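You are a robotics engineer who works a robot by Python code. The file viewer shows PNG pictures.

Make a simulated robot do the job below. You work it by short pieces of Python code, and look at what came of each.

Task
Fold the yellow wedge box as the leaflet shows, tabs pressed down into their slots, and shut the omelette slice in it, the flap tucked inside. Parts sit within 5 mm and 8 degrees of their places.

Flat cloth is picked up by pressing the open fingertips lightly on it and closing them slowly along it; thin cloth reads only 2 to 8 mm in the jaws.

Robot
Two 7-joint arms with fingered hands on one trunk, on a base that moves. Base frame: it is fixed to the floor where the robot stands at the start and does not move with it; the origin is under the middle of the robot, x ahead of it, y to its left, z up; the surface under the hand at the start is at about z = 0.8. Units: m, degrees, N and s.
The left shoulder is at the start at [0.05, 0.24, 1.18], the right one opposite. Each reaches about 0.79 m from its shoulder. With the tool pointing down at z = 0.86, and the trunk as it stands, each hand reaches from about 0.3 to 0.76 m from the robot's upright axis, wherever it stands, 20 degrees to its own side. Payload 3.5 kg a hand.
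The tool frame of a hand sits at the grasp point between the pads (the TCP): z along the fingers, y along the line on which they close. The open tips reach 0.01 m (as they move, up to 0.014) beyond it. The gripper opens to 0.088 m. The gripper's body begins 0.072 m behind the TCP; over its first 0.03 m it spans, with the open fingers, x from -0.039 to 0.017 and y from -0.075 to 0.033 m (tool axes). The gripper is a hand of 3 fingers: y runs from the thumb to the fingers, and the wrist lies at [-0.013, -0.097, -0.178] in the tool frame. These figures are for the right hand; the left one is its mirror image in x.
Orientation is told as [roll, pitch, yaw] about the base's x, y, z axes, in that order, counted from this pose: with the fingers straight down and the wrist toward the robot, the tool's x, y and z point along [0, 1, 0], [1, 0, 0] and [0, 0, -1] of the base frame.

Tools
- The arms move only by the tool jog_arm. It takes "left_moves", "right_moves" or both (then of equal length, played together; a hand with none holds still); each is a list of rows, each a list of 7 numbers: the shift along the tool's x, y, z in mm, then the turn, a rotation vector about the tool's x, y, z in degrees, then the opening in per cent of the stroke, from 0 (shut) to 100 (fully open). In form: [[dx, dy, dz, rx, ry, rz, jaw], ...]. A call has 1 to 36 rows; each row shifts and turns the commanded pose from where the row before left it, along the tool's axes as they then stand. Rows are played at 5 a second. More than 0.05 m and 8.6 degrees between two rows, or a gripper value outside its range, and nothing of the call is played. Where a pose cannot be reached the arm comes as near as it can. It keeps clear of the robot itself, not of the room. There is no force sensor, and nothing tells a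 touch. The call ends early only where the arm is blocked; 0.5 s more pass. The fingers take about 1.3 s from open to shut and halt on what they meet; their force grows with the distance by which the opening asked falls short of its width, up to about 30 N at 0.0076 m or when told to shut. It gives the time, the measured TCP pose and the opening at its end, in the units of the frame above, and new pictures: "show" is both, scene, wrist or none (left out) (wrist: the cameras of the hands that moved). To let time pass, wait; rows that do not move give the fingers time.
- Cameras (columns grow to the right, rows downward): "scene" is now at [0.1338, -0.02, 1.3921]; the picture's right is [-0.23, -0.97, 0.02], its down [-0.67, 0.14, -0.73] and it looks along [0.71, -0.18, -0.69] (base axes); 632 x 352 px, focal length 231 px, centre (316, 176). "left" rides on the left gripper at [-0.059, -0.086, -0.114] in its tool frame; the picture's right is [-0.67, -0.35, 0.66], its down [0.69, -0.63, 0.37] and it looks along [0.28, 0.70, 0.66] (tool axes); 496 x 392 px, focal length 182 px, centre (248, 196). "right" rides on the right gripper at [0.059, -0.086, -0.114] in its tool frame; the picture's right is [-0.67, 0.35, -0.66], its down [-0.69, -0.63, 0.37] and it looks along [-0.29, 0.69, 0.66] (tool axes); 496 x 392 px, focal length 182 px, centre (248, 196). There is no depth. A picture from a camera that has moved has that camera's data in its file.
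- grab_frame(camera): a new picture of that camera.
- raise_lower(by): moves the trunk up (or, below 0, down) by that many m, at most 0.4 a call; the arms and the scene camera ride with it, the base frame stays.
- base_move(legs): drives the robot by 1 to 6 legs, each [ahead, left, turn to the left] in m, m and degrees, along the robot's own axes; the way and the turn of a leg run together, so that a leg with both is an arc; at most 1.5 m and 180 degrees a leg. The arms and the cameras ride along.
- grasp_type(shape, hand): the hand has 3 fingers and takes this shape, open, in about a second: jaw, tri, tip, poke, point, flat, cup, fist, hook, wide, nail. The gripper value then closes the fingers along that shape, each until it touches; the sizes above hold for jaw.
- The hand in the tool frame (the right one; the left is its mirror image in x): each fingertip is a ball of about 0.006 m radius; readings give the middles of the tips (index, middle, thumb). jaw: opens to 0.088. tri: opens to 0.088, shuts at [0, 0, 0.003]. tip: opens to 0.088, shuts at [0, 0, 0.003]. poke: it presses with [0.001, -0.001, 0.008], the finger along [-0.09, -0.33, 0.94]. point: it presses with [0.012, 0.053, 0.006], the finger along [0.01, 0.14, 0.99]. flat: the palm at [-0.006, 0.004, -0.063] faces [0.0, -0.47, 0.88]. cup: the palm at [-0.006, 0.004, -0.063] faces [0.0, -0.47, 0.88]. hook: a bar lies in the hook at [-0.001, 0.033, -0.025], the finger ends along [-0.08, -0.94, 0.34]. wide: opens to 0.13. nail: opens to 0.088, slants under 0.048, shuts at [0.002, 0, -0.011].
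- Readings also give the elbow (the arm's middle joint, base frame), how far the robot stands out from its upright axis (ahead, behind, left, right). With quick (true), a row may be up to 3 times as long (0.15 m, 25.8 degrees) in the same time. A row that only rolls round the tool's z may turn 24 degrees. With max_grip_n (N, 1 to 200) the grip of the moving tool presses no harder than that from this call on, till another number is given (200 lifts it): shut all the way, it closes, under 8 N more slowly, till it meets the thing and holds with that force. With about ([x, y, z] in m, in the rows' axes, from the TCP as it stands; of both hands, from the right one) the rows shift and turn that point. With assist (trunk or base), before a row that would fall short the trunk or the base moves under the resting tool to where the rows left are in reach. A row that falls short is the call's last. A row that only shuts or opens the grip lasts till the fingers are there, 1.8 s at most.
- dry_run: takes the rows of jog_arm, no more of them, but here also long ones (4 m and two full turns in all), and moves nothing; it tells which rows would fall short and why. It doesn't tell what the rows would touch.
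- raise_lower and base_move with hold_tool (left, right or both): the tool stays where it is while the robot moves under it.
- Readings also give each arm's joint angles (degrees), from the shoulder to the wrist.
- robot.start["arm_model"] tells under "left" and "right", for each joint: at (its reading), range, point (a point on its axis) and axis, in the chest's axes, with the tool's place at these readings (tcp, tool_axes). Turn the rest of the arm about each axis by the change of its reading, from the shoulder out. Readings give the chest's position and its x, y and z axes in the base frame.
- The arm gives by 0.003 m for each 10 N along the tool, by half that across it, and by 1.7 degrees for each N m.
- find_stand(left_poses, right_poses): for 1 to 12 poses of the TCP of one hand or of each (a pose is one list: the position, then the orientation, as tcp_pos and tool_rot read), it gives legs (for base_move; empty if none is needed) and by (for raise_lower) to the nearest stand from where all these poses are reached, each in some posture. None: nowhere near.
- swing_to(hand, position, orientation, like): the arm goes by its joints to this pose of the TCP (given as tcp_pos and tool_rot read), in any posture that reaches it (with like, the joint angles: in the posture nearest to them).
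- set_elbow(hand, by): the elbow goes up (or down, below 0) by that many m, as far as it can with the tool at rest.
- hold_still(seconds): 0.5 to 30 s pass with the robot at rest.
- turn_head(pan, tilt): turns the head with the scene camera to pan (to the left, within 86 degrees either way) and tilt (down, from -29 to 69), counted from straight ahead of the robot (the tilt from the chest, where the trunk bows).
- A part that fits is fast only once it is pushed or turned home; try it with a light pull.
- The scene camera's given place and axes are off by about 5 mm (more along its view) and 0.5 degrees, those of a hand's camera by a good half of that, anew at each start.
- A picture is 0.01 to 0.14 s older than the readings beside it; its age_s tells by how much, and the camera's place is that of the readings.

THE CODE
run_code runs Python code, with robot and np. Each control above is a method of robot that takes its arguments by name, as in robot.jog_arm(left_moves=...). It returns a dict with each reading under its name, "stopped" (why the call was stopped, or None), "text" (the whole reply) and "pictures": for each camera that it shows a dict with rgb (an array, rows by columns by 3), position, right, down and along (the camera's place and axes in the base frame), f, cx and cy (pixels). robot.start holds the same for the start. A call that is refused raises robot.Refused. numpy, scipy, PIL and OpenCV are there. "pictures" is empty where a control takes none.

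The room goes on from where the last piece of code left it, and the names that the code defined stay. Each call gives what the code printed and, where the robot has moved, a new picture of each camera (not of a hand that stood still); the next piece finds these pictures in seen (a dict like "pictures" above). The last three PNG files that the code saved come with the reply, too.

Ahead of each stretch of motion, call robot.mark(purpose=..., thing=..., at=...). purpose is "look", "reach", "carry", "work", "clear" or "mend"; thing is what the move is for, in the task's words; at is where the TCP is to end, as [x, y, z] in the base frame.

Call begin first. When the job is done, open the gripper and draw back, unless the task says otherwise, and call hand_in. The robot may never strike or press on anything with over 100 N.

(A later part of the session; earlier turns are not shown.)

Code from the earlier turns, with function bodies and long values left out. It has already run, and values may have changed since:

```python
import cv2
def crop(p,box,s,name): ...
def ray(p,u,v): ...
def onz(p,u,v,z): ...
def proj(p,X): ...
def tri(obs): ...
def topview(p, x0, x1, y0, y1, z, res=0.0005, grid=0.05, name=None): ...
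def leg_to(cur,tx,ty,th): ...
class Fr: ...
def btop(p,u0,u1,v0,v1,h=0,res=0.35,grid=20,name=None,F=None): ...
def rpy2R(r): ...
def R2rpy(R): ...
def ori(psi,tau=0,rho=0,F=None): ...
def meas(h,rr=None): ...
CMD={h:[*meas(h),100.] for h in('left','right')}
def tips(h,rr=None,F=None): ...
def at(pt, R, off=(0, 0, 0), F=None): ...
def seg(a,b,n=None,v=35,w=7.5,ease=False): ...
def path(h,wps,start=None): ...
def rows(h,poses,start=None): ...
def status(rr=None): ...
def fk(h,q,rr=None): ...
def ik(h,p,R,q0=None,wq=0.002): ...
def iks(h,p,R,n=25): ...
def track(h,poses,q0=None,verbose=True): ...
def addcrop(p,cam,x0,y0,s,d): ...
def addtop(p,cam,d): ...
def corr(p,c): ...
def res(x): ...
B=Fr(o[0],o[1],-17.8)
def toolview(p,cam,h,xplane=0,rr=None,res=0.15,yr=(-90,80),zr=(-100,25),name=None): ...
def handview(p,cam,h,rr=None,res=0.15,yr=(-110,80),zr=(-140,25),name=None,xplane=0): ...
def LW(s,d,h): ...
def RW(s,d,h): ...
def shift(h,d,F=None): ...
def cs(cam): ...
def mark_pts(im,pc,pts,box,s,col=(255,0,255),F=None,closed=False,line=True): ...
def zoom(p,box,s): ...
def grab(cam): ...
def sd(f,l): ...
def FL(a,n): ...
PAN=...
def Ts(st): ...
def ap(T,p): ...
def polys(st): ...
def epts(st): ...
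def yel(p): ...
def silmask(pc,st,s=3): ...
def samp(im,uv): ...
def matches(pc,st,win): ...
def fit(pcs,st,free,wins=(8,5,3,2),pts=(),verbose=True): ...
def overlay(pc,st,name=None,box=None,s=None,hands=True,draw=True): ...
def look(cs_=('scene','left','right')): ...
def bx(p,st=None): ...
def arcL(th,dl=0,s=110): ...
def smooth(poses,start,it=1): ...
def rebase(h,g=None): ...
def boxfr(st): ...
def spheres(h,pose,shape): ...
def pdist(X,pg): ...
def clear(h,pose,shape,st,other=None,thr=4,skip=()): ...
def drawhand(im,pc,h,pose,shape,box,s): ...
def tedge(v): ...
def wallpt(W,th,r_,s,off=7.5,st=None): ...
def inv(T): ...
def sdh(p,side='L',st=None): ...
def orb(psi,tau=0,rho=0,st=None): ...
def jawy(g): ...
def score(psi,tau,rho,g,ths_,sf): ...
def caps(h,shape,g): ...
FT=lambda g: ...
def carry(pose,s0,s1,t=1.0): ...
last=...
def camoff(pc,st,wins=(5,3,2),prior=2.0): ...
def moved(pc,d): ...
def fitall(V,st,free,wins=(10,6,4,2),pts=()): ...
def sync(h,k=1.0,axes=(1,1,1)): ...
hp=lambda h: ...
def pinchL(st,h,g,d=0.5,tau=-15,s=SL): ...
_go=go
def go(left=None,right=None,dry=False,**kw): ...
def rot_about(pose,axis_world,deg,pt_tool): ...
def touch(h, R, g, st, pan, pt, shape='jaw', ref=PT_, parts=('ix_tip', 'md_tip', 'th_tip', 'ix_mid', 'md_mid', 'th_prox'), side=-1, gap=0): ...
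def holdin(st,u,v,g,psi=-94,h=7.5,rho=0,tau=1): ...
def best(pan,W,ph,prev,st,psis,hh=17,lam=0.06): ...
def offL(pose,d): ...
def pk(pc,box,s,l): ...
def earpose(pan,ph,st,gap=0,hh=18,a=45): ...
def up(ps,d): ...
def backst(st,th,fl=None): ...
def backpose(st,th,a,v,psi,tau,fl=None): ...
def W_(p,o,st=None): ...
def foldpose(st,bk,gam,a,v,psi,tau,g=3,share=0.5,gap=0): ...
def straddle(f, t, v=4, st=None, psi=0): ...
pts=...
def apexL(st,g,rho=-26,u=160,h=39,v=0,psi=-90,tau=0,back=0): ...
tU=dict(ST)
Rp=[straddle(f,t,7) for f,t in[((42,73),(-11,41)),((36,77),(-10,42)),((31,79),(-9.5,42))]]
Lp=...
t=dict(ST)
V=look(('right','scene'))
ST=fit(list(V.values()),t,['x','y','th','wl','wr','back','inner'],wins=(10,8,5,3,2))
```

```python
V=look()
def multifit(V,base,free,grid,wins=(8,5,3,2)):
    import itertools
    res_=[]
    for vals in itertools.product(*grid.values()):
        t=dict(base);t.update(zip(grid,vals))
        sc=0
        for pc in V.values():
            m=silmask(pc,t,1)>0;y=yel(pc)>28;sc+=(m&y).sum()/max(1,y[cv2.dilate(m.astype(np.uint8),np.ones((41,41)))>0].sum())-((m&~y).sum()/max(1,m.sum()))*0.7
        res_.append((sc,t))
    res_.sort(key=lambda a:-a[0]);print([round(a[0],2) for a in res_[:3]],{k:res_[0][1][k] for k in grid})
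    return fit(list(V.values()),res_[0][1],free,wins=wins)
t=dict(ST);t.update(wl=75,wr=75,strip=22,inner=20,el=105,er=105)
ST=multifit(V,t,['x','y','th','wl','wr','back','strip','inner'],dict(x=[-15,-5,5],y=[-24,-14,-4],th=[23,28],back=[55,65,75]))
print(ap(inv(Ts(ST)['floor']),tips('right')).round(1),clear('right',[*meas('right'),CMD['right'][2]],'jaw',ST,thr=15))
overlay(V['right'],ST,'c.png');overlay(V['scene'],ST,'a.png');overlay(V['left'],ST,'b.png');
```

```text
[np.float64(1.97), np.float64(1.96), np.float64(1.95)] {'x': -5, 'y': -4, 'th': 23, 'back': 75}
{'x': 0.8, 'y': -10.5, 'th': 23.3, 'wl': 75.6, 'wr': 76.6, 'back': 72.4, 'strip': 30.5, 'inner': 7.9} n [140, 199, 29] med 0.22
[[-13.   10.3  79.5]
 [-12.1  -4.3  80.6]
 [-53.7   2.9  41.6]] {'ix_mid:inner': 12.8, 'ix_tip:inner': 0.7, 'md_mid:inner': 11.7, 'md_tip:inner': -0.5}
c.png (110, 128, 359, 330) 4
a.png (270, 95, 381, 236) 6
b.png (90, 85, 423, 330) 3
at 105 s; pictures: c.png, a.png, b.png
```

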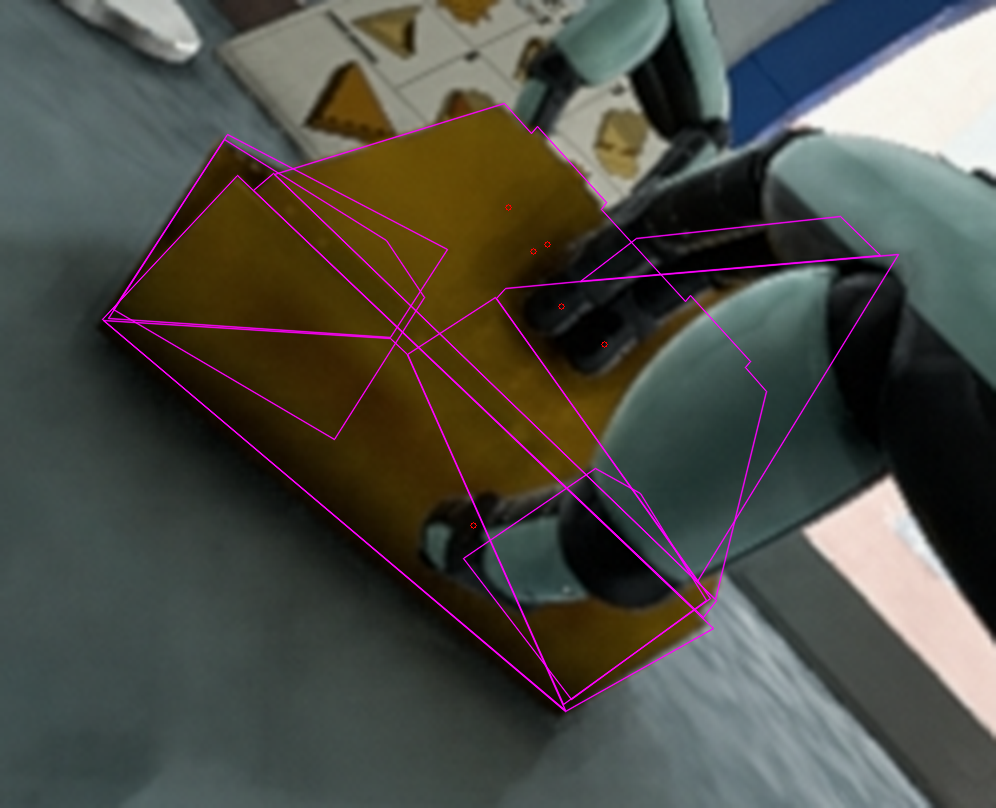

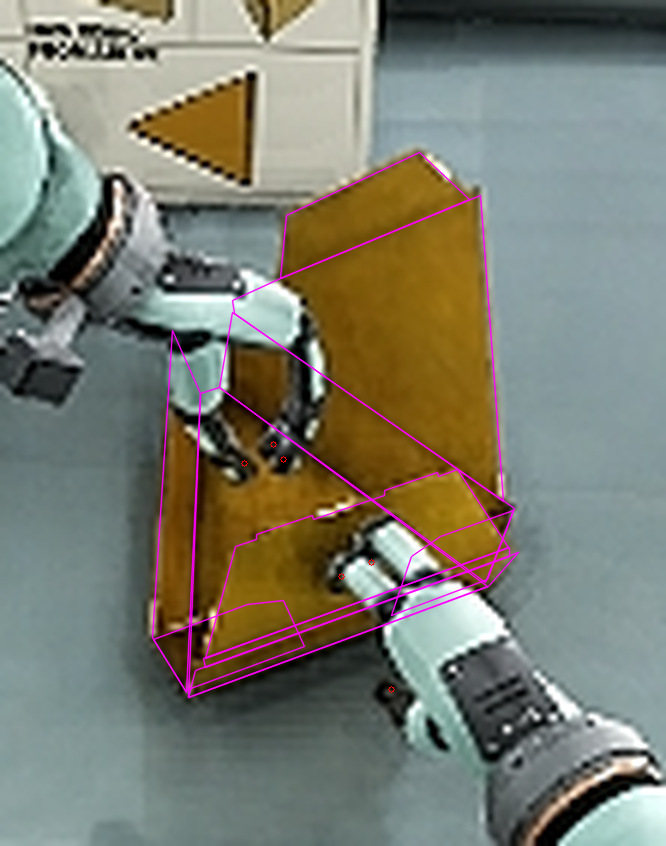

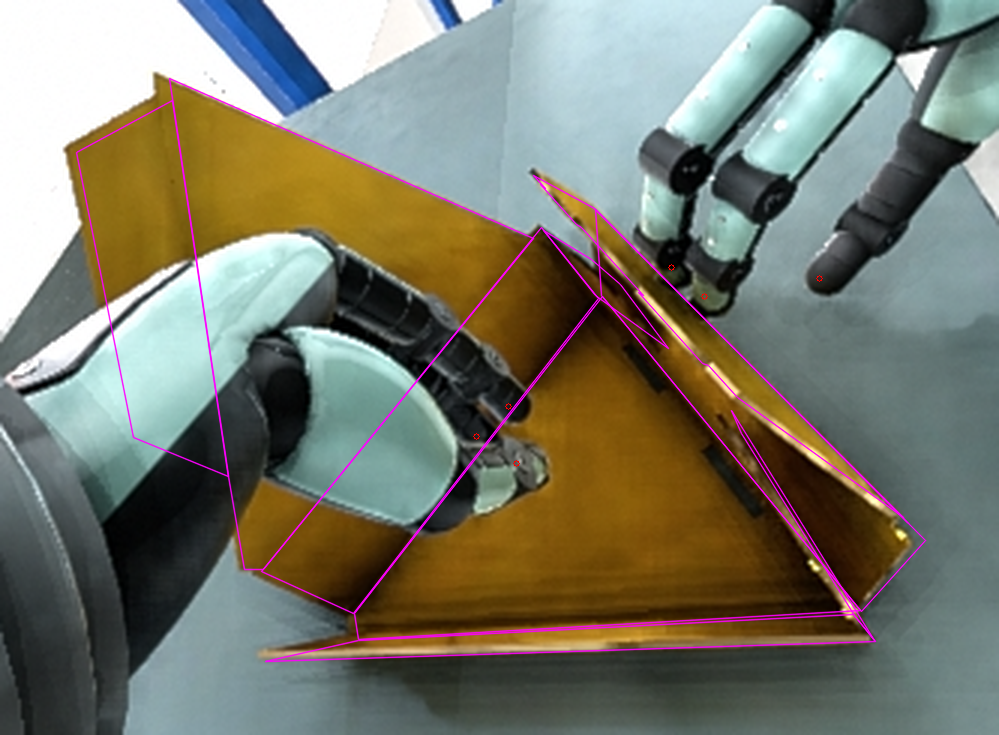

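```python
for uv in[(398,293),(210,292),(190,290)]: print(B.l(onz(V['scene'],*uv,0.0)).round())
print(B.l([*last['robot x, y, heading'][:2],0.8]).round())
robot.mark(purpose='mend',thing='side walls of the box (drive closer to reach its tip)',at=apexL(ST,30)[0].round(4).tolist())
last=robot.base_move(legs=[[0.09,0.045,0]],hold_tool='right')
print(last['robot x, y, heading'],last['stopped'],B.l([*last['robot x, y, heading'][:2],0.8]).round())
status();rebase('left');rebase('right')
V=look()
ST=fit(list(V.values()),ST,['x','y','th','wl','wr','back','inner'],wins=(8,5,3,2))
overlay(V['scene'],ST,'a.png');overlay(V['left'],ST,'b.png');
```

```text
[ -89. -428. -800.]
[ -87.  593. -800.]
[ -77.  704. -800.]
[-477.   27.    0.]
[0.1281, -0.1939, -18.0] None [-392.   71.    0.]
t 108.0 stopped None
left tcp [134.7  73.   88.5] err [87.7 44.6  1.8] rot err [ 0.2 -0.2 -0. ] open 0.0063 q [61.6, 29.0, -49.2, 74.7, 103.7, -73.1, 2.3]
   tips [[132.7, 63.4, 87.3], [145.7, 67.9, 82.2], [130.8, 81.0, 86.3]] tool [[-0.0053, 0.0079, 0.0027], [0.0092, 0.0092, 0.0044], [0.0003, -0.0089, 0.002]]
right tcp [-34.5 -21.6  63.6] err [ 0.7 -0.6  1.1] rot err [-0.2  0.  -0.3] open 0.0431 q [5.7, 47.2, -54.9, 132.0, -36.3, -47.7, 89.0]
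   tips [[-16.8, -7.4, 79.7], [-10.2, -20.4, 80.8], [-51.2, -30.3, 41.8]] tool [[0.0047, 0.0273, 0.003], [-0.0099, 0.028, 0.0023], [-0.0002, -0.0286, 0.0034]]
{'x': 1.1, 'y': -10.1, 'th': 22.9, 'wl': 75.0, 'wr': 76.8, 'back': 74.6, 'inner': 1.0} n [165, 138, 26] med 0.27
a.png (285, 119, 401, 266) 6
b.png (174, 11, 496, 280) 3
at 108 s; pictures: scene, left, a.png, b.png
```

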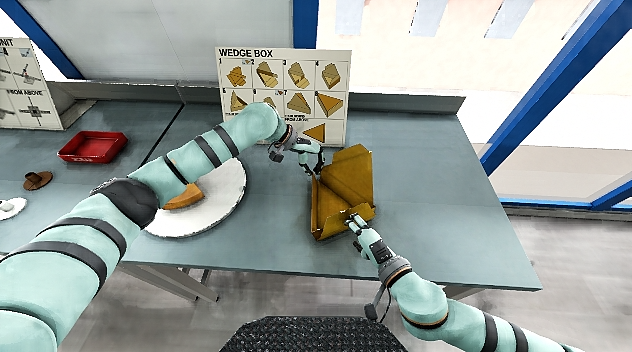

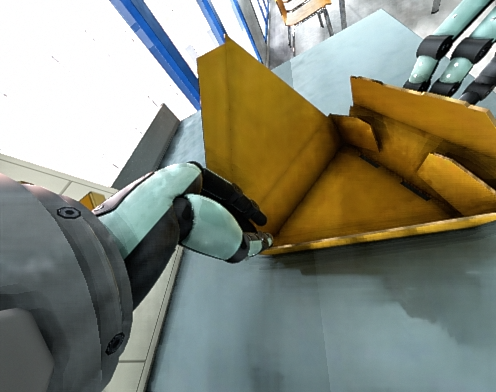

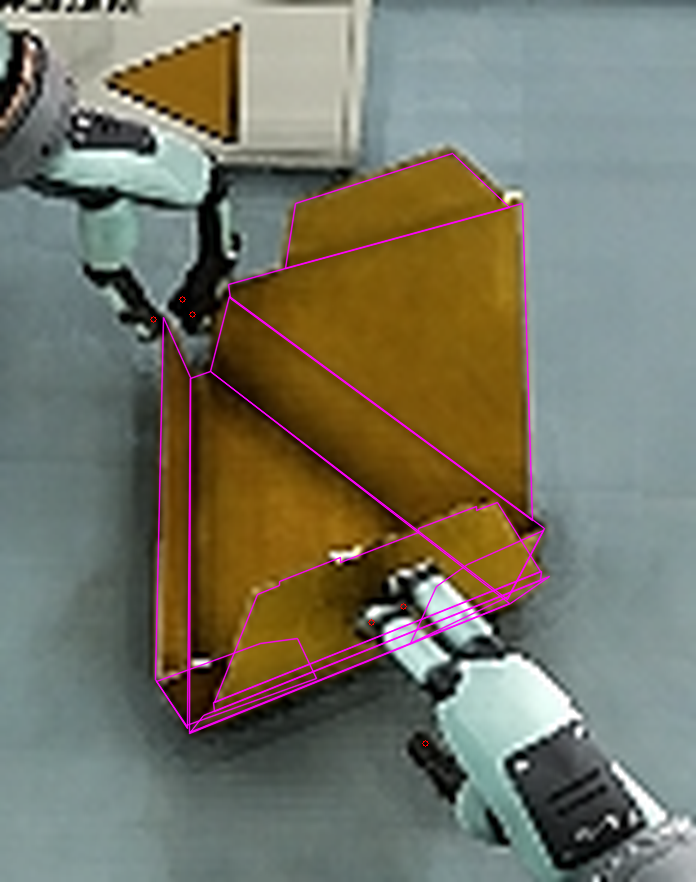

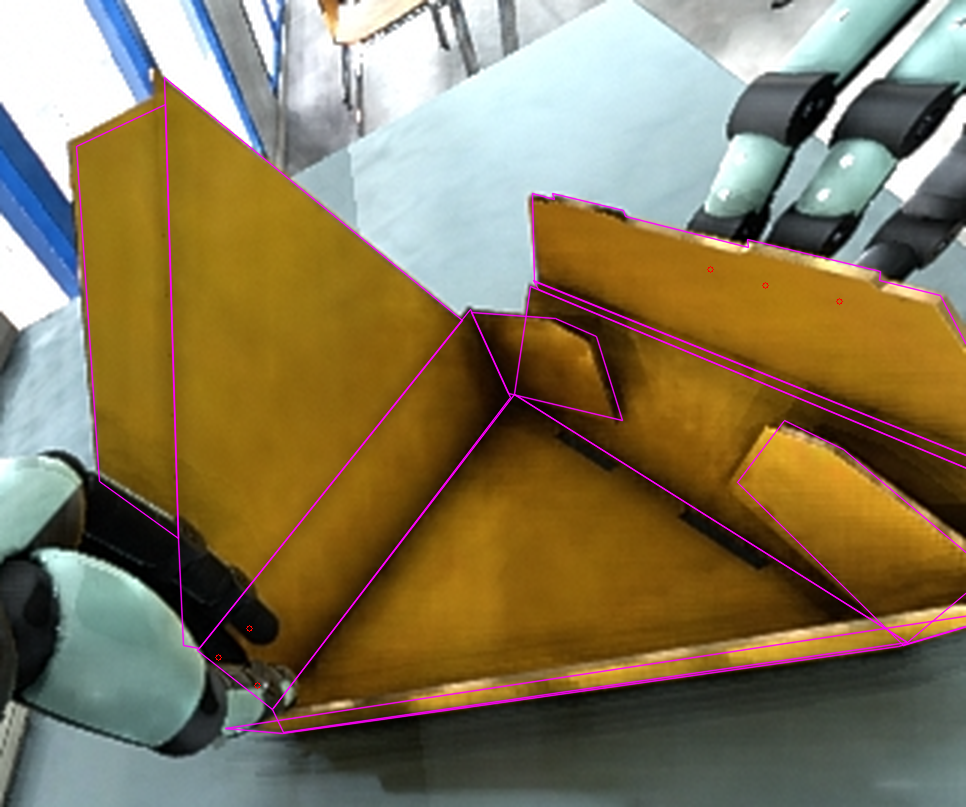

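```python
V=look()
for c in V: overlay(V[c],ST,f'/tmp/v_{c}.png')
status()
print(PAN)
```

```text
/tmp/v_scene.png (285, 119, 401, 266) 6
/tmp/v_left.png (174, 11, 496, 280) 3
/tmp/v_right.png (109, 127, 358, 330) 4
t 108.0 stopped None
left tcp [134.7  73.   88.5] err [0. 0. 0.] rot err [0. 0. 0.] open 0.0063 q [61.6, 29.0, -49.2, 74.7, 103.7, -73.1, 2.3]
   tips [[132.7, 63.4, 87.3], [145.7, 67.9, 82.2], [130.8, 81.0, 86.3]] tool [[-0.0053, 0.0079, 0.0027], [0.0092, 0.0092, 0.0044], [0.0003, -0.0089, 0.002]]
right tcp [-34.5 -21.6  63.6] err [0. 0. 0.] rot err [0. 0. 0.] open 0.0431 q [5.7, 47.2, -54.9, 132.0, -36.3, -47.7, 89.0]
   tips [[-16.8, -7.4, 79.7], [-10.2, -20.4, 80.8], [-51.2, -30.3, 41.8]] tool [[0.0047, 0.0273, 0.003], [-0.0099, 0.028, 0.0023], [-0.0002, -0.0286, 0.0034]]
{'floor': (None, None, None, [(0, 80.3, 0), (0, -80.3, 0), (176, -5.8, 0), (176, 5.8, 0)]), 'wl': ('floor', array([ 2.4, 80.3,  0. ]), array([176.11657912,   5.84497909,   0.        ]), [array([ 2.4, 80.3,  0. ]), array([ 22.76679673, 127.81929704,   0.        ]), array([196.48337585,  53.36427613,   0.        ]), array([176.11657912,   5.84497909,   0.        ])]), 'el': ('wl', array([ 2.4, 80.3,  0. ]), array([ 22.09709548, 126.25676696,   0.        ]), [array([ 3.38485477, 82.59783835,  0.        ]), array([-51.76326558, 106.23435292,   0.        ]), array([-35.61164729, 143.91890183,   0.        ]), array([-19.14581221, 144.2598935 ,   0.        ]), array([ 22.21527805, 126.53250756,   0.        ])]), 'wr': ('floor', array([176.11657912,  -5.84497909,   0.        ]), array([  2.4, -80.3,   0. ]), [array([  2.4, -80.3,   0. ]), array([  22.76679673, -127.81929704,    0.        ]), array([196.48337585, -53.36427613,   0.        ]), array([176.11657912,  -5.84497909,   0.        ])]),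 'er': ('wr', array([  22.09709548, -126.25676696,    0.        ]), array([  2.4, -80.3,   0. ]), [array([  3.38485477, -82.59783835,   0.        ]), array([ -51.76326558, -106.23435292,    0.        ]), array([ -35.61164729, -143.91890183,    0.        ]), array([ -19.14581221, -144.2598935 ,    0.        ]), array([  22.21527805, -126.53250756,    0.        ])]), 'lid': ('wr', array([196.48337585, -53.36427613,   0.        ]), array([  22.76679673, -127.81929704,    0.        ]), [array([  28.6492629 , -125.29806882,    0.        ]), array([ 137.92500163, -227.95074986,    0.        ]), array([186.67588971, -98.2581868 ,   0.        ]), array([201.00045151, -58.82651261,   0.        ]), array([195.56424051, -53.75821804,   0.        ])]), 'flap': ('lid', array([186.67588971, -98.2581868 ,   0.        ]), array([ 140.96586222, -219.96724393,    0.        ]), [array([186.67588971, -98.2581868 ,   0.        ]), array([ 204.40520082, -129.27351187,    0.        ]), array([ 171.49398103, -216.904033  ,    0.        ]), array([ 140.26263103, -221.83969096,    0.        ])]), 'back': ('floor', (0, -80, 0), (0, 80, 0), [(0, 80.5, 0), (-52.3, 80.5, 0), (-52.3, -80.5, 0), (0, -80.5, 0)]), 'strip': ('back', (-52.3, -80, 0), (-52.3, 80, 0), [(-52.3, 76, 0), (-57.8, 76, 0), (-57.8, -76, 0), (-52.3, -76, 0)]), 'inner': ('strip', (-57.8, -80, 0), (-57.8, 80, 0), [(-57.8, 75.5, 0), (-109.3, 52.6, 0), (-109.3, 43, 0), (-111.7, 43, 0), (-111.7, 17, 0), (-109.3, 17, 0), (-109.3, -17, 0), (-111.7, -17, 0), (-111.7, -43, 0), (-109.3, -43, 0), (-109.3, -52.6, 0), (-57.8, -75.5, 0)])}
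at 108 s; pictures: v_scene.png, v_left.png, v_right.png
```

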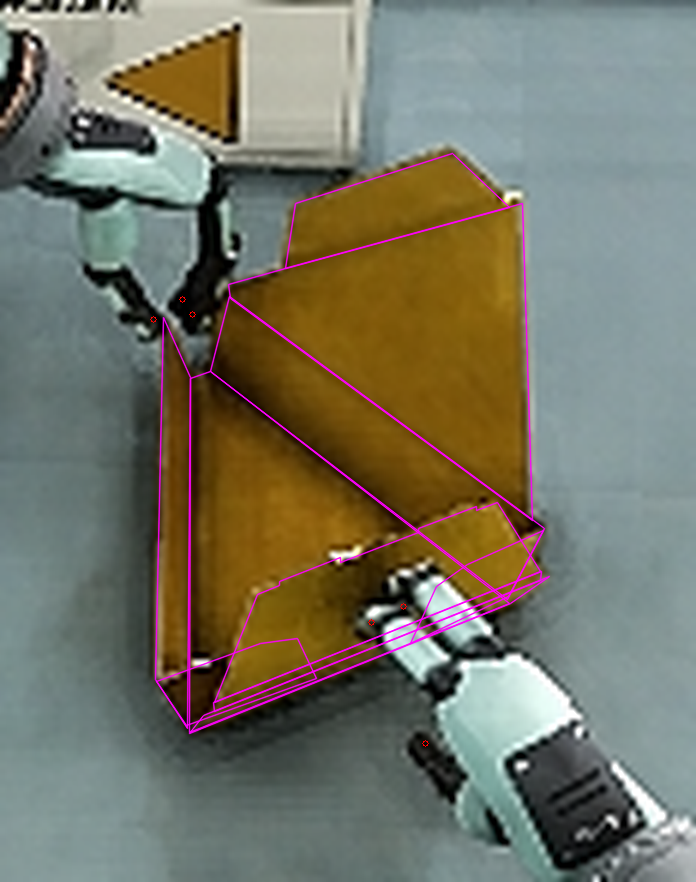

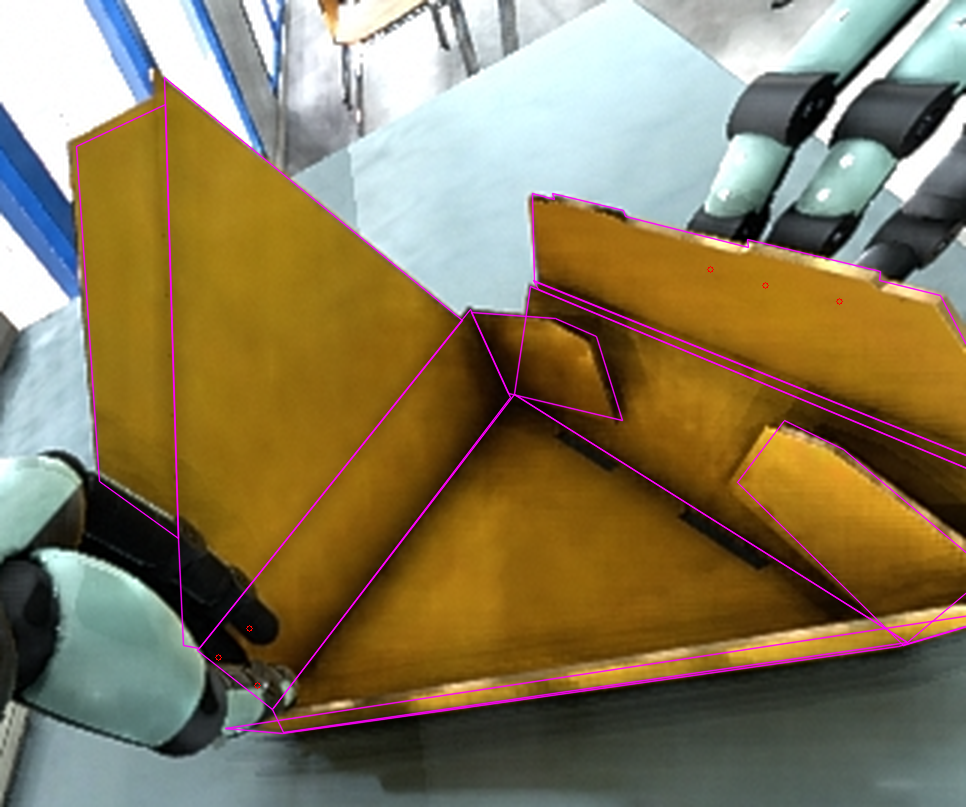

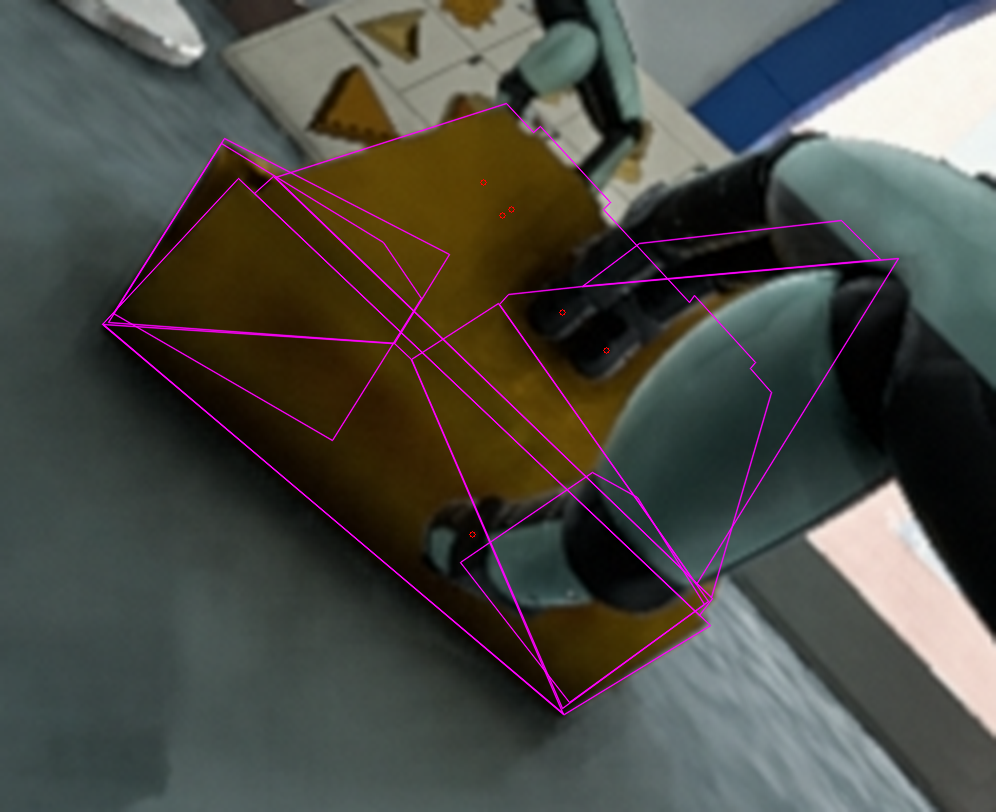

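```python
ST['strip']=32;ST['inner']=2
up=dict(ST,wl=90,wr=90,el=113,er=113,back=90)
for rho in (-15,-22,-30,-40):
  for u in (160,166):
    for v in (0,-3):
        p=apexL(ST,100,rho=rho,u=u,h=39,v=v)
        q=apexL(ST,33,rho=rho,u=u,h=39,v=0)
        print(rho,u,v,clear('left',p,'jaw',ST,thr=3),'| closed',clear('left',q,'jaw',up,thr=3))
```

```text
-15 160 0 {'ix_mid:flap': 1.4, 'ix_mid:lid': -2.2, 'ix_prox:flap': -4.1, 'ix_prox:lid': -7.1} | closed {'ix_mid:lid': 2.5, 'ix_tip:lid': 1.5, 'ix_tip:wr': -2.0, 'th_tip:wl': 0.2}
-15 160 -3 {'ix_mid:flap': 2.7, 'ix_mid:lid': 0.5, 'ix_prox:flap': -4.5, 'ix_prox:lid': -4.7} | closed {'ix_mid:lid': 2.5, 'ix_tip:lid': 1.5, 'ix_tip:wr': -2.0, 'th_tip:wl': 0.2}
-15 166 0 {'ix_mid:lid': 0.1, 'ix_prox:flap': 1.4, 'ix_prox:lid': -2.4} | closed {'ix_tip:wr': 0.4, 'th_tip:wl': 2.5}
-15 166 -3 {'ix_mid:lid': 2.8, 'ix_prox:flap': 1.2, 'ix_prox:lid': -0.8} | closed {'ix_tip:wr': 0.4, 'th_tip:wl': 2.5}
-22 160 0 {'ix_mid:lid': -0.2, 'ix_prox:flap': 1.1, 'ix_prox:lid': -3.1} | closed {'ix_tip:lid': 1.8, 'ix_tip:wr': -1.9, 'th_tip:wl': 0.2}
-22 160 -3 {'ix_mid:lid': 2.5, 'ix_prox:flap': 1.3, 'ix_prox:lid': -1.3} | closed {'ix_tip:lid': 1.8, 'ix_tip:wr': -1.9, 'th_tip:wl': 0.2}
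-22 166 0 {'ix_mid:lid': 2.8, 'ix_prox:lid': 1.7} | closed {'ix_tip:wr': 0.5, 'th_tip:wl': 2.6}
-22 166 -3 {} | closed {'ix_tip:wr': 0.5, 'th_tip:wl': 2.6}
-30 160 0 {'ix_mid:lid': 2.4, 'ix_prox:lid': 1.1} | closed {'ix_tip:lid': 2.3, 'ix_tip:wr': -1.8, 'md_tip:wr': 2.9, 'th_tip:wl': 0.2}
-30 160 -3 {'ix_prox:lid': 2.8} | closed {'ix_tip:lid': 2.3, 'ix_tip:wr': -1.8, 'md_tip:wr': 2.9, 'th_tip:wl': 0.2}
-30 166 0 {} | closed {'ix_tip:wr': 0.6, 'th_tip:wl': 2.6}
-30 166 -3 {} | closed {'ix_tip:wr': 0.6, 'th_tip:wl': 2.6}
-40 160 0 {} | closed {'ix_tip:lid': 3.0, 'ix_tip:wr': -1.6, 'md_tip:wr': 2.5, 'th_tip:wl': 0.2}
-40 160 -3 {} | closed {'ix_tip:lid': 3.0, 'ix_tip:wr': -1.6, 'md_tip:wr': 2.5, 'th_tip:wl': 0.2}
-40 166 0 {} | closed {'ix_tip:wr': 0.8, 'th_tip:wl': 2.6}
-40 166 -3 {} | closed {'ix_tip:wr': 0.8, 'th_tip:wl': 2.6}
at 108 s; pictures: none, as the robot has not moved
```

```python
w1=apexL(ST,45,rho=-18,u=185,h=78,v=14)
w2=apexL(ST,85,rho=-24,u=200,h=60,v=2)
w3=apexL(ST,100,rho=-27,u=188,h=47,v=-3)
w4=apexL(ST,100,rho=-27,u=163,h=38,v=-3)
PL=path('left',[(*w1,dict(n=3)),(*w2,dict(n=3)),(*w3,dict(n=2)),(*w4,dict(n=3))])
PL=smooth(PL,CMD['left'])
for p in PL: print(B.l(p[0]).round(0),round(p[2]),clear('left',p,'jaw',ST,thr=6))
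go(left=PL,dry=True)
```

```text
[145.  74.  86.] 19 {}
[156.  74.  83.] 32 {}
[166.  74.  79.] 45 {}
[173.  73.  74.] 58 {'ix_tip:lid': 5.2}
[179.  72.  68.] 72 {}
[183.  69.  62.] 85 {}
[181.  65.  55.] 92 {}
[176.  61.  50.] 100 {}
[169.  57.  46.] 100 {}
[161.  54.  43.] 100 {}
[154.  51.  40.] 100 {'ix_mid:lid': 5.5, 'ix_prox:lid': 3.3}
11 rows; every row is in reach
left fingertips at the last pose, as now bent (base frame): [[0.637, -0.39, 0.839], [0.649, -0.389, 0.832], [0.64, -0.372, 0.838]]
at 108 s; pictures: scene
```

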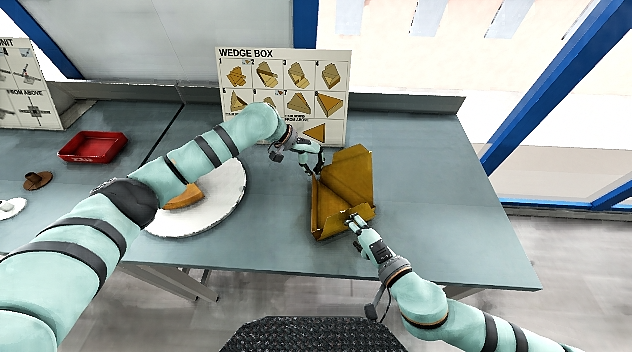

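```python
mx=0
for p in PL:
    X,rr,nn=spheres('left',p,'jaw');i=np.argmax(X[:,0]+rr);mx=max(mx,(X[:,0]+rr)[i])
print('max u',mx,nn[i],X[i])
assert mx<285
robot.mark(purpose='reach',thing='side walls of the wedge box at its tip',at=PL[-1][0].tolist())
go(left=PL)
V=look()
ST=fit(list(V.values()),ST,['x','y','th','wl','wr','back','strip'])
for c in V: overlay(V[c],ST,f'/tmp/v_{c}.png')
```

```text
max u 267.81706271821184 wrist [200.99848191 176.2280341  192.60300242]
t 110.6 stopped None
left tcp [179.6  63.6  54.3] err [26.  12.7 14.4] rot err [ 0.7 -1.3  0.2] open 0.0868 q [76.3, 5.2, -25.1, 12.3, 107.6, -88.7, -27.8]
   tips [[191.9, 17.5, 54.0], [205.6, 20.1, 46.4], [160.0, 108.4, 53.5]] tool [[-0.006, 0.0473, 0.0031], [0.0095, 0.0502, 0.0041], [0.0, -0.0489, 0.001]]
right tcp [-34.2 -21.9  63.3] err [ 0.3 -0.3 -0.3] rot err [0.  0.1 0.1] open 0.0431 q [5.7, 47.2, -54.9, 132.0, -36.3, -47.6, 89.0]
   tips [[-16.4, -7.7, 79.4], [-9.8, -20.7, 80.4], [-51.0, -30.6, 41.6]] tool [[0.0047, 0.0273, 0.003], [-0.0099, 0.028, 0.0023], [-0.0002, -0.0286, 0.0034]]
{'x': 1.8, 'y': -10.8, 'th': 22.6, 'wl': 73.6, 'wr': 76.9, 'back': 75.1, 'strip': 29.6} n [161, 139, 23] med 0.38
/tmp/v_scene.png (285, 119, 401, 265) 6
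/tmp/v_left.png (218, 0, 496, 278) 3
/tmp/v_right.png (110, 127, 359, 330) 4
at 111 s; pictures: scene, left, v_scene.png, v_left.png, v_right.png
```

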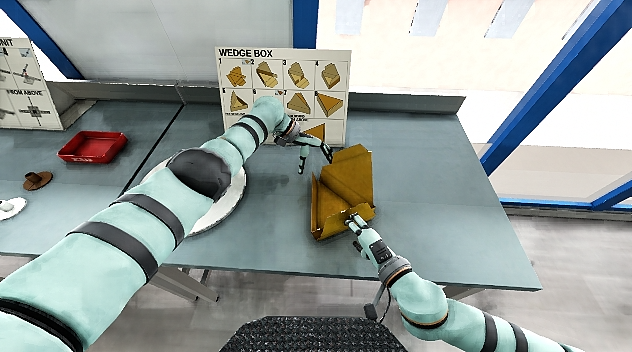

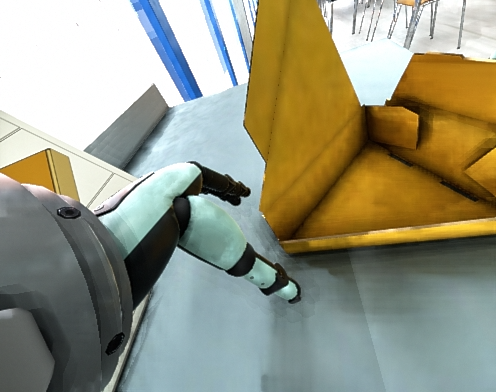

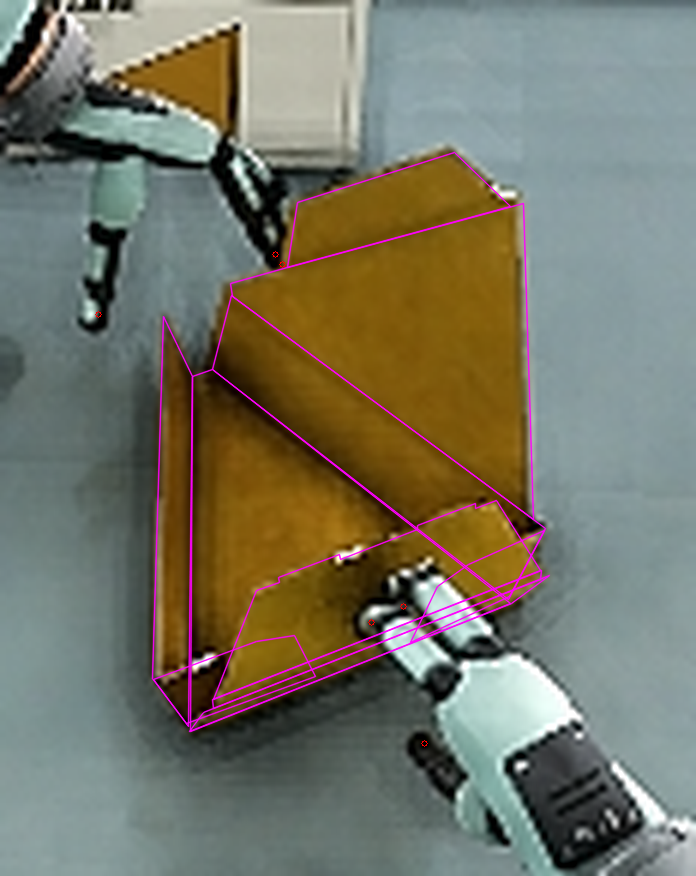

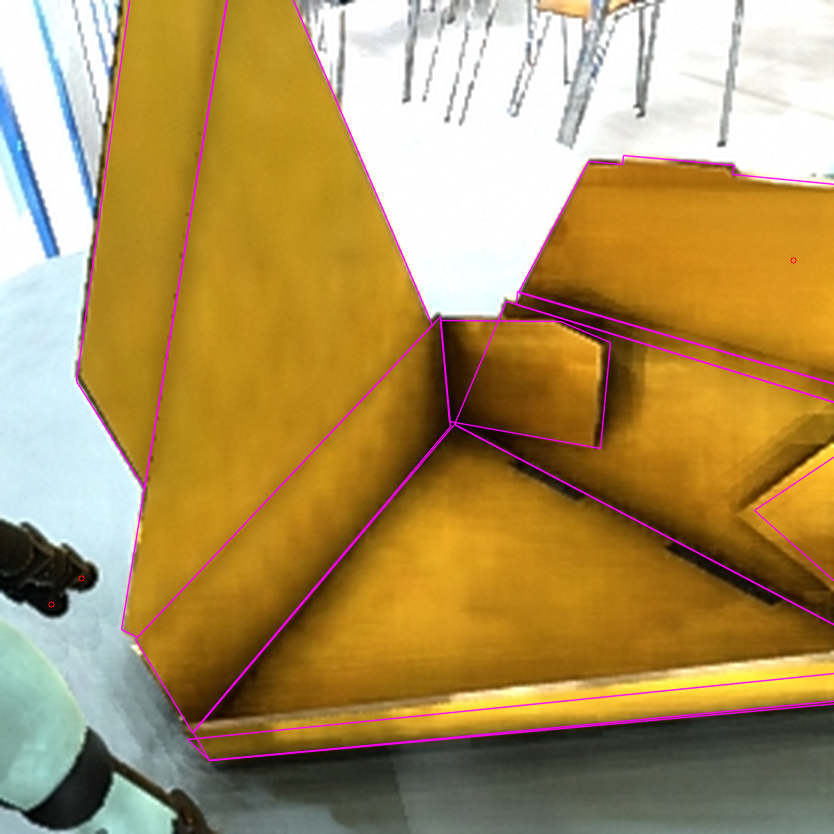

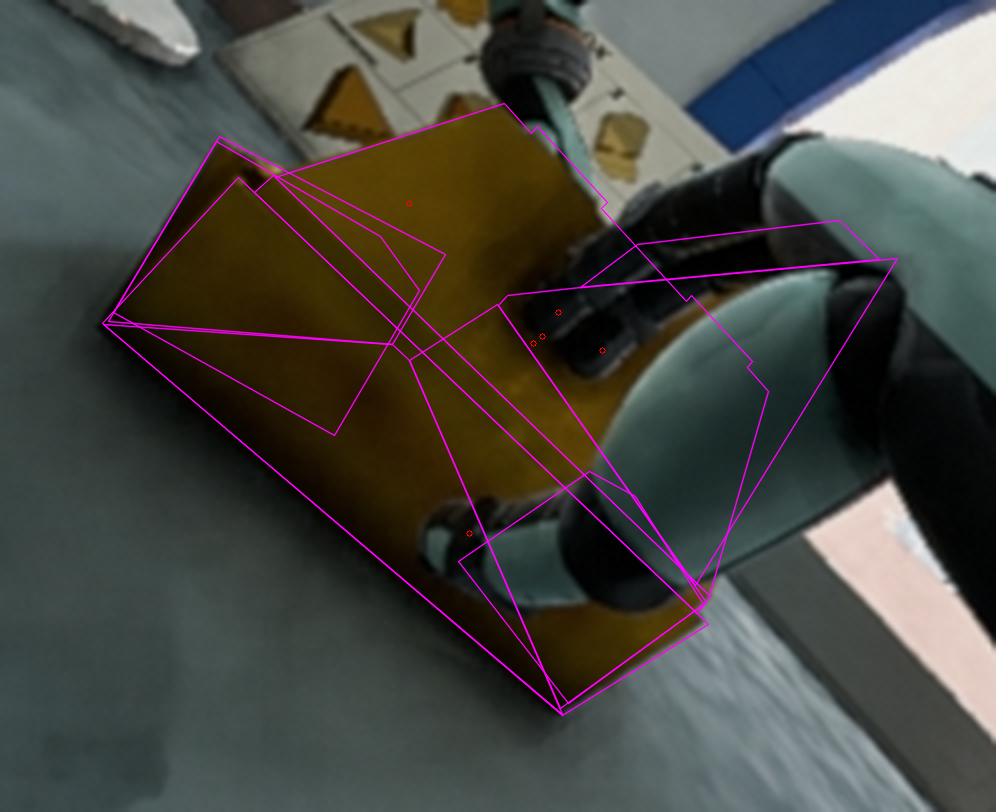

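```python
rebase('left',100)
_go_old=_go
def _go(left=None,right=None,dry=False,**kw):
    rr=_go_old(left,right,dry=dry,**kw)
    if not dry:
        for l in rr['text'].split('\n'):
            if 'out of reach' in l or 'short' in l or 'blocked' in l: print('!!',l)
    return rr
def shoulder(h,rr=None):
    rr=rr or last
    c=np.array(rr['chest position']);A=np.array(rr['chest axes'])
    return c+A.T@np.array(robot.start['arm_model'][h][1]['point'] if isinstance(robot.start['arm_model'][h],list) else robot.start['arm_model'][h]['joints'][1]['point'])
try: print(B.l(shoulder('left')))
except Exception as e: print(e, robot.start['arm_model']['left'])
```

```text
'joints' {'at': [26.63, 83.4, -12.97, 113.38, 89.46, -79.41, 58.28], 'range': [[-66.0, 170.0], [-23.0, 147.0], [-147.0, 147.0], [2.0, 144.0], [-164.0, 164.0], [-164.0, 164.0], [-172.0, 172.0]], 'point': [[0.0377, 0.1728, 0.001], [0.0466, 0.2396, 0.0031], [0.063, 0.3282, -0.0036], [0.1289, 0.5303, -0.0128], [0.219, 0.5052, 0.0086], [0.3768, 0.4008, 0.053], [0.4144, 0.4008, 0.0128]], 'axis': [[0.0006, -0.9553, -0.2957], [0.8931, -0.1325, 0.4298], [-0.1809, -0.9807, 0.0736], [0.2008, -0.1101, -0.9734], [-0.8119, 0.5373, -0.2282], [-0.8791, -0.4562, -0.1382], [-0.6834, -0.0005, 0.73]], 'slides': [False, False, False, False, False, False, False], 'tcp': [0.4921, 0.3882, -0.1135], 'tool_axes': [[-0.001, 1.0, -0.0002], [0.9943, 0.001, 0.1065], [0.1065, -0.0001, -0.9943]]}
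at 111 s; pictures: none, as the robot has not moved
```

```python
def wristd(h,pose,rr=None):
    q=(rr or last)[h+'_joint angles'];J=fk(h,q)[2]
    w=pose[0]+pose[1]@np.array([0.013 if h=='left' else -0.013,-0.097,-0.178])
    return np.linalg.norm(w-J[1])*1000
print('now',wristd('left',CMD['left']),B.l(fk('left',last['left_joint angles'])[2][1]))
for psi in (-90,-82,-75):
  for rho in (-22,-27):
    for tau in (0,-8,8):
        p=apexL(ST,100,rho=rho,u=164,h=39,v=-3,psi=psi,tau=tau)
        q,e=ik('left',p[0],p[1],wq=0.02)
        print(psi,rho,tau,round(wristd('left',p)),q.round(),round(e,1),clear('left',p,'jaw',ST,thr=3))
```

```text
now 591.6604157650047 [-328.28884695  302.53541857  391.00645531]
-90 -22 0 568 [ 63.  10. -30.  42. 102. -86. -14.] 0.0 {'ix_prox:lid': 1.7}
-90 -22 -8 578 [ 68.   7. -33.  34. 101. -90. -10.] 0.0 {}
-90 -22 8 562 [ 58.  11. -27.  46. 104. -83. -21.] 0.0 {'ix_mid:lid': 0.3, 'ix_prox:lid': -0.7}
-90 -27 0 581 [ 67.   7. -28.  30. 106. -89. -18.] 0.0 {}
-90 -27 -8 590 [ 77.   2. -29.  11. 105. -90. -21.] 0.2 {}
-90 -27 8 576 [ 62.   9. -25.  36. 109. -87. -23.] 0.0 {'ix_mid:lid': 2.8, 'ix_prox:lid': 1.8}
-82 -22 0 552 [ 58.  12. -31.  52.  96. -81.  -4.] 0.0 {}
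-82 -22 -8 564 [ 64.  10. -34.  45.  96. -86.   1.] 0.0 {}
-82 -22 8 543 [ 53.  13. -27.  56.  97. -77. -11.] 0.0 {'ix_prox:lid': 2.3}
-82 -27 0 564 [ 60.  11. -30.  45. 101. -83.  -7.] 0.0 {}
-82 -27 -8 575 [ 66.   9. -32.  37. 101. -87.  -2.] 0.0 {}
-82 -27 8 556 [ 55.  12. -26.  49. 103. -80. -14.] 0.0 {}
-75 -22 0 538 [ 55.  13. -30.  59.  89. -78.   4.] 0.0 {}
-75 -22 -8 551 [ 60.  12. -34.  52.  91. -83.  10.] 0.0 {}
-75 -22 8 528 [ 49.  13. -26.  63.  89. -73.  -3.] 0.0 {}
-75 -27 0 548 [ 56.  13. -30.  54.  95. -79.   2.] 0.0 {}
-75 -27 -8 561 [ 62.  11. -33.  47.  97. -84.   7.] 0.0 {}
-75 -27 8 539 [ 51.  13. -26.  58.  95. -74.  -6.] 0.0 {}
at 111 s; pictures: none, as the robot has not moved
```

```python
w1=apexL(ST,100,rho=-25,u=176,h=45,v=-2,psi=-84)
w2=apexL(ST,92,rho=-25,u=163,h=39,v=-2,psi=-82)
w3=apexL(ST,60,rho=-25,u=163,h=39,v=0,psi=-82)
w4=apexL(ST,35,rho=-25,u=163,h=39,v=0,psi=-82)
PL=path('left',[(*w1,dict(n=2)),(*w2,dict(n=2)),(*w3,dict(n=2)),(*w4,dict(n=4))])
for p in PL: print(B.l(p[0]).round(0),round(p[2]),round(wristd('left',p)),clear('left',p,'jaw',ST,thr=3))
robot.mark(purpose='work',thing='side walls of the wedge box, squeezed upright at the tip',at=PL[-1][0].tolist())
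go(left=PL)
V=look()
ST=multifit(V,dict(ST),['x','y','th','wl','wr','back','strip'],dict(wl=[80,85,90],wr=[80,85,90]))
for c in V: overlay(V[c],ST,f'/tmp/v_{c}.png')
```

```text
[173.  60.  51.] 100 581 {}
[166.  56.  47.] 100 570 {}
[160.  53.  44.] 96 564 {}
[154.  51.  41.] 92 558 {}
[154.  51.  41.] 76 557 {}
[153.  52.  41.] 60 557 {'ix_mid:lid': 1.9, 'ix_tip:lid': 2.7, 'ix_tip:wr': 2.3, 'th_tip:wl': -1.7}
[153.  52.  41.] 54 557 {'ix_mid:lid': -0.3, 'ix_tip:lid': 0.3, 'ix_tip:wr': -0.3, 'th_prox:wl': 1.4, 'th_tip:wl': -3.9}
[153.  52.  41.] 48 557 {'ix_mid:lid': -2.5, 'ix_mid:wr': 1.3, 'ix_tip:lid': -2.0, 'ix_tip:wr': -2.8, 'md_mid:lid': 2.2, 'md_mid:wr': 2.4, 'md_tip:wr': 1.8, 'th_prox:wl': -0.0, 'th_tip:wl': -6.2}
[153.  52.  41.] 41 557 {'ix_mid:lid': -4.6, 'ix_mid:wr': -0.4, 'ix_prox:lid': 3.0, 'ix_tip:lid': -4.3, 'ix_tip:wr': -5.4, 'md_mid:lid': -0.0, 'md_mid:wr': 0.1, 'md_tip:lid': 1.2, 'md_tip:wr': -0.8, 'th_prox:wl': -1.3, 'th_tip:wl': -7.1}
[153.  52.  41.] 35 557 {'ix_mid:lid': -6.8, 'ix_mid:wr': -1.7, 'ix_prox:lid': 1.9, 'ix_tip:lid': -5.6, 'ix_tip:wr': -6.8, 'md_mid:lid': -2.2, 'md_mid:wr': -2.1, 'md_tip:lid': -1.0, 'md_tip:wr': -3.3, 'th_prox:wl': -2.2, 'th_tip:wl': -5.6}
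t 113.9 stopped None
left tcp [153.   51.2  40.2] err [-0.2 -1.2 -0.7] rot err [-0.2 -0.  -0.3] open 0.0267 q [56.9, 9.1, -22.7, 49.6, 93.7, -87.0, -4.7]
   tips [[156.4, 32.1, 39.9], [168.9, 38.3, 33.7], [143.7, 65.5, 38.3]] tool [[-0.0059, 0.0182, 0.0032], [0.0093, 0.0191, 0.0029], [0.0, -0.0171, 0.002]]
right tcp [-34.2 -21.9  63.3] err [ 0.3 -0.3 -0.3] rot err [0.  0.1 0.1] open 0.0431 q [5.7, 47.1, -54.9, 131.9, -36.3, -47.6, 89.1]
   tips [[-16.4, -7.7, 79.4], [-9.8, -20.7, 80.4], [-51.0, -30.6, 41.6]] tool [[0.0047, 0.0273, 0.003], [-0.0099, 0.028, 0.0023], [-0.0002, -0.0286, 0.0034]]
[np.float64(2.32), np.float64(2.3), np.float64(2.29)] {'wl': 90, 'wr': 90}
{'x': 1.3, 'y': -9.9, 'th': 21.3, 'wl': 88.3, 'wr': 92.8, 'back': 73.9, 'strip': 28.2} n [155, 83, 27] med 0.4
/tmp/v_scene.png (290, 129, 401, 265) 6
/tmp/v_left.png (199, 0, 496, 299) 3
/tmp/v_right.png (110, 126, 351, 331) 4
at 114 s; pictures: scene, left, v_scene.png, v_left.png, v_right.png
```

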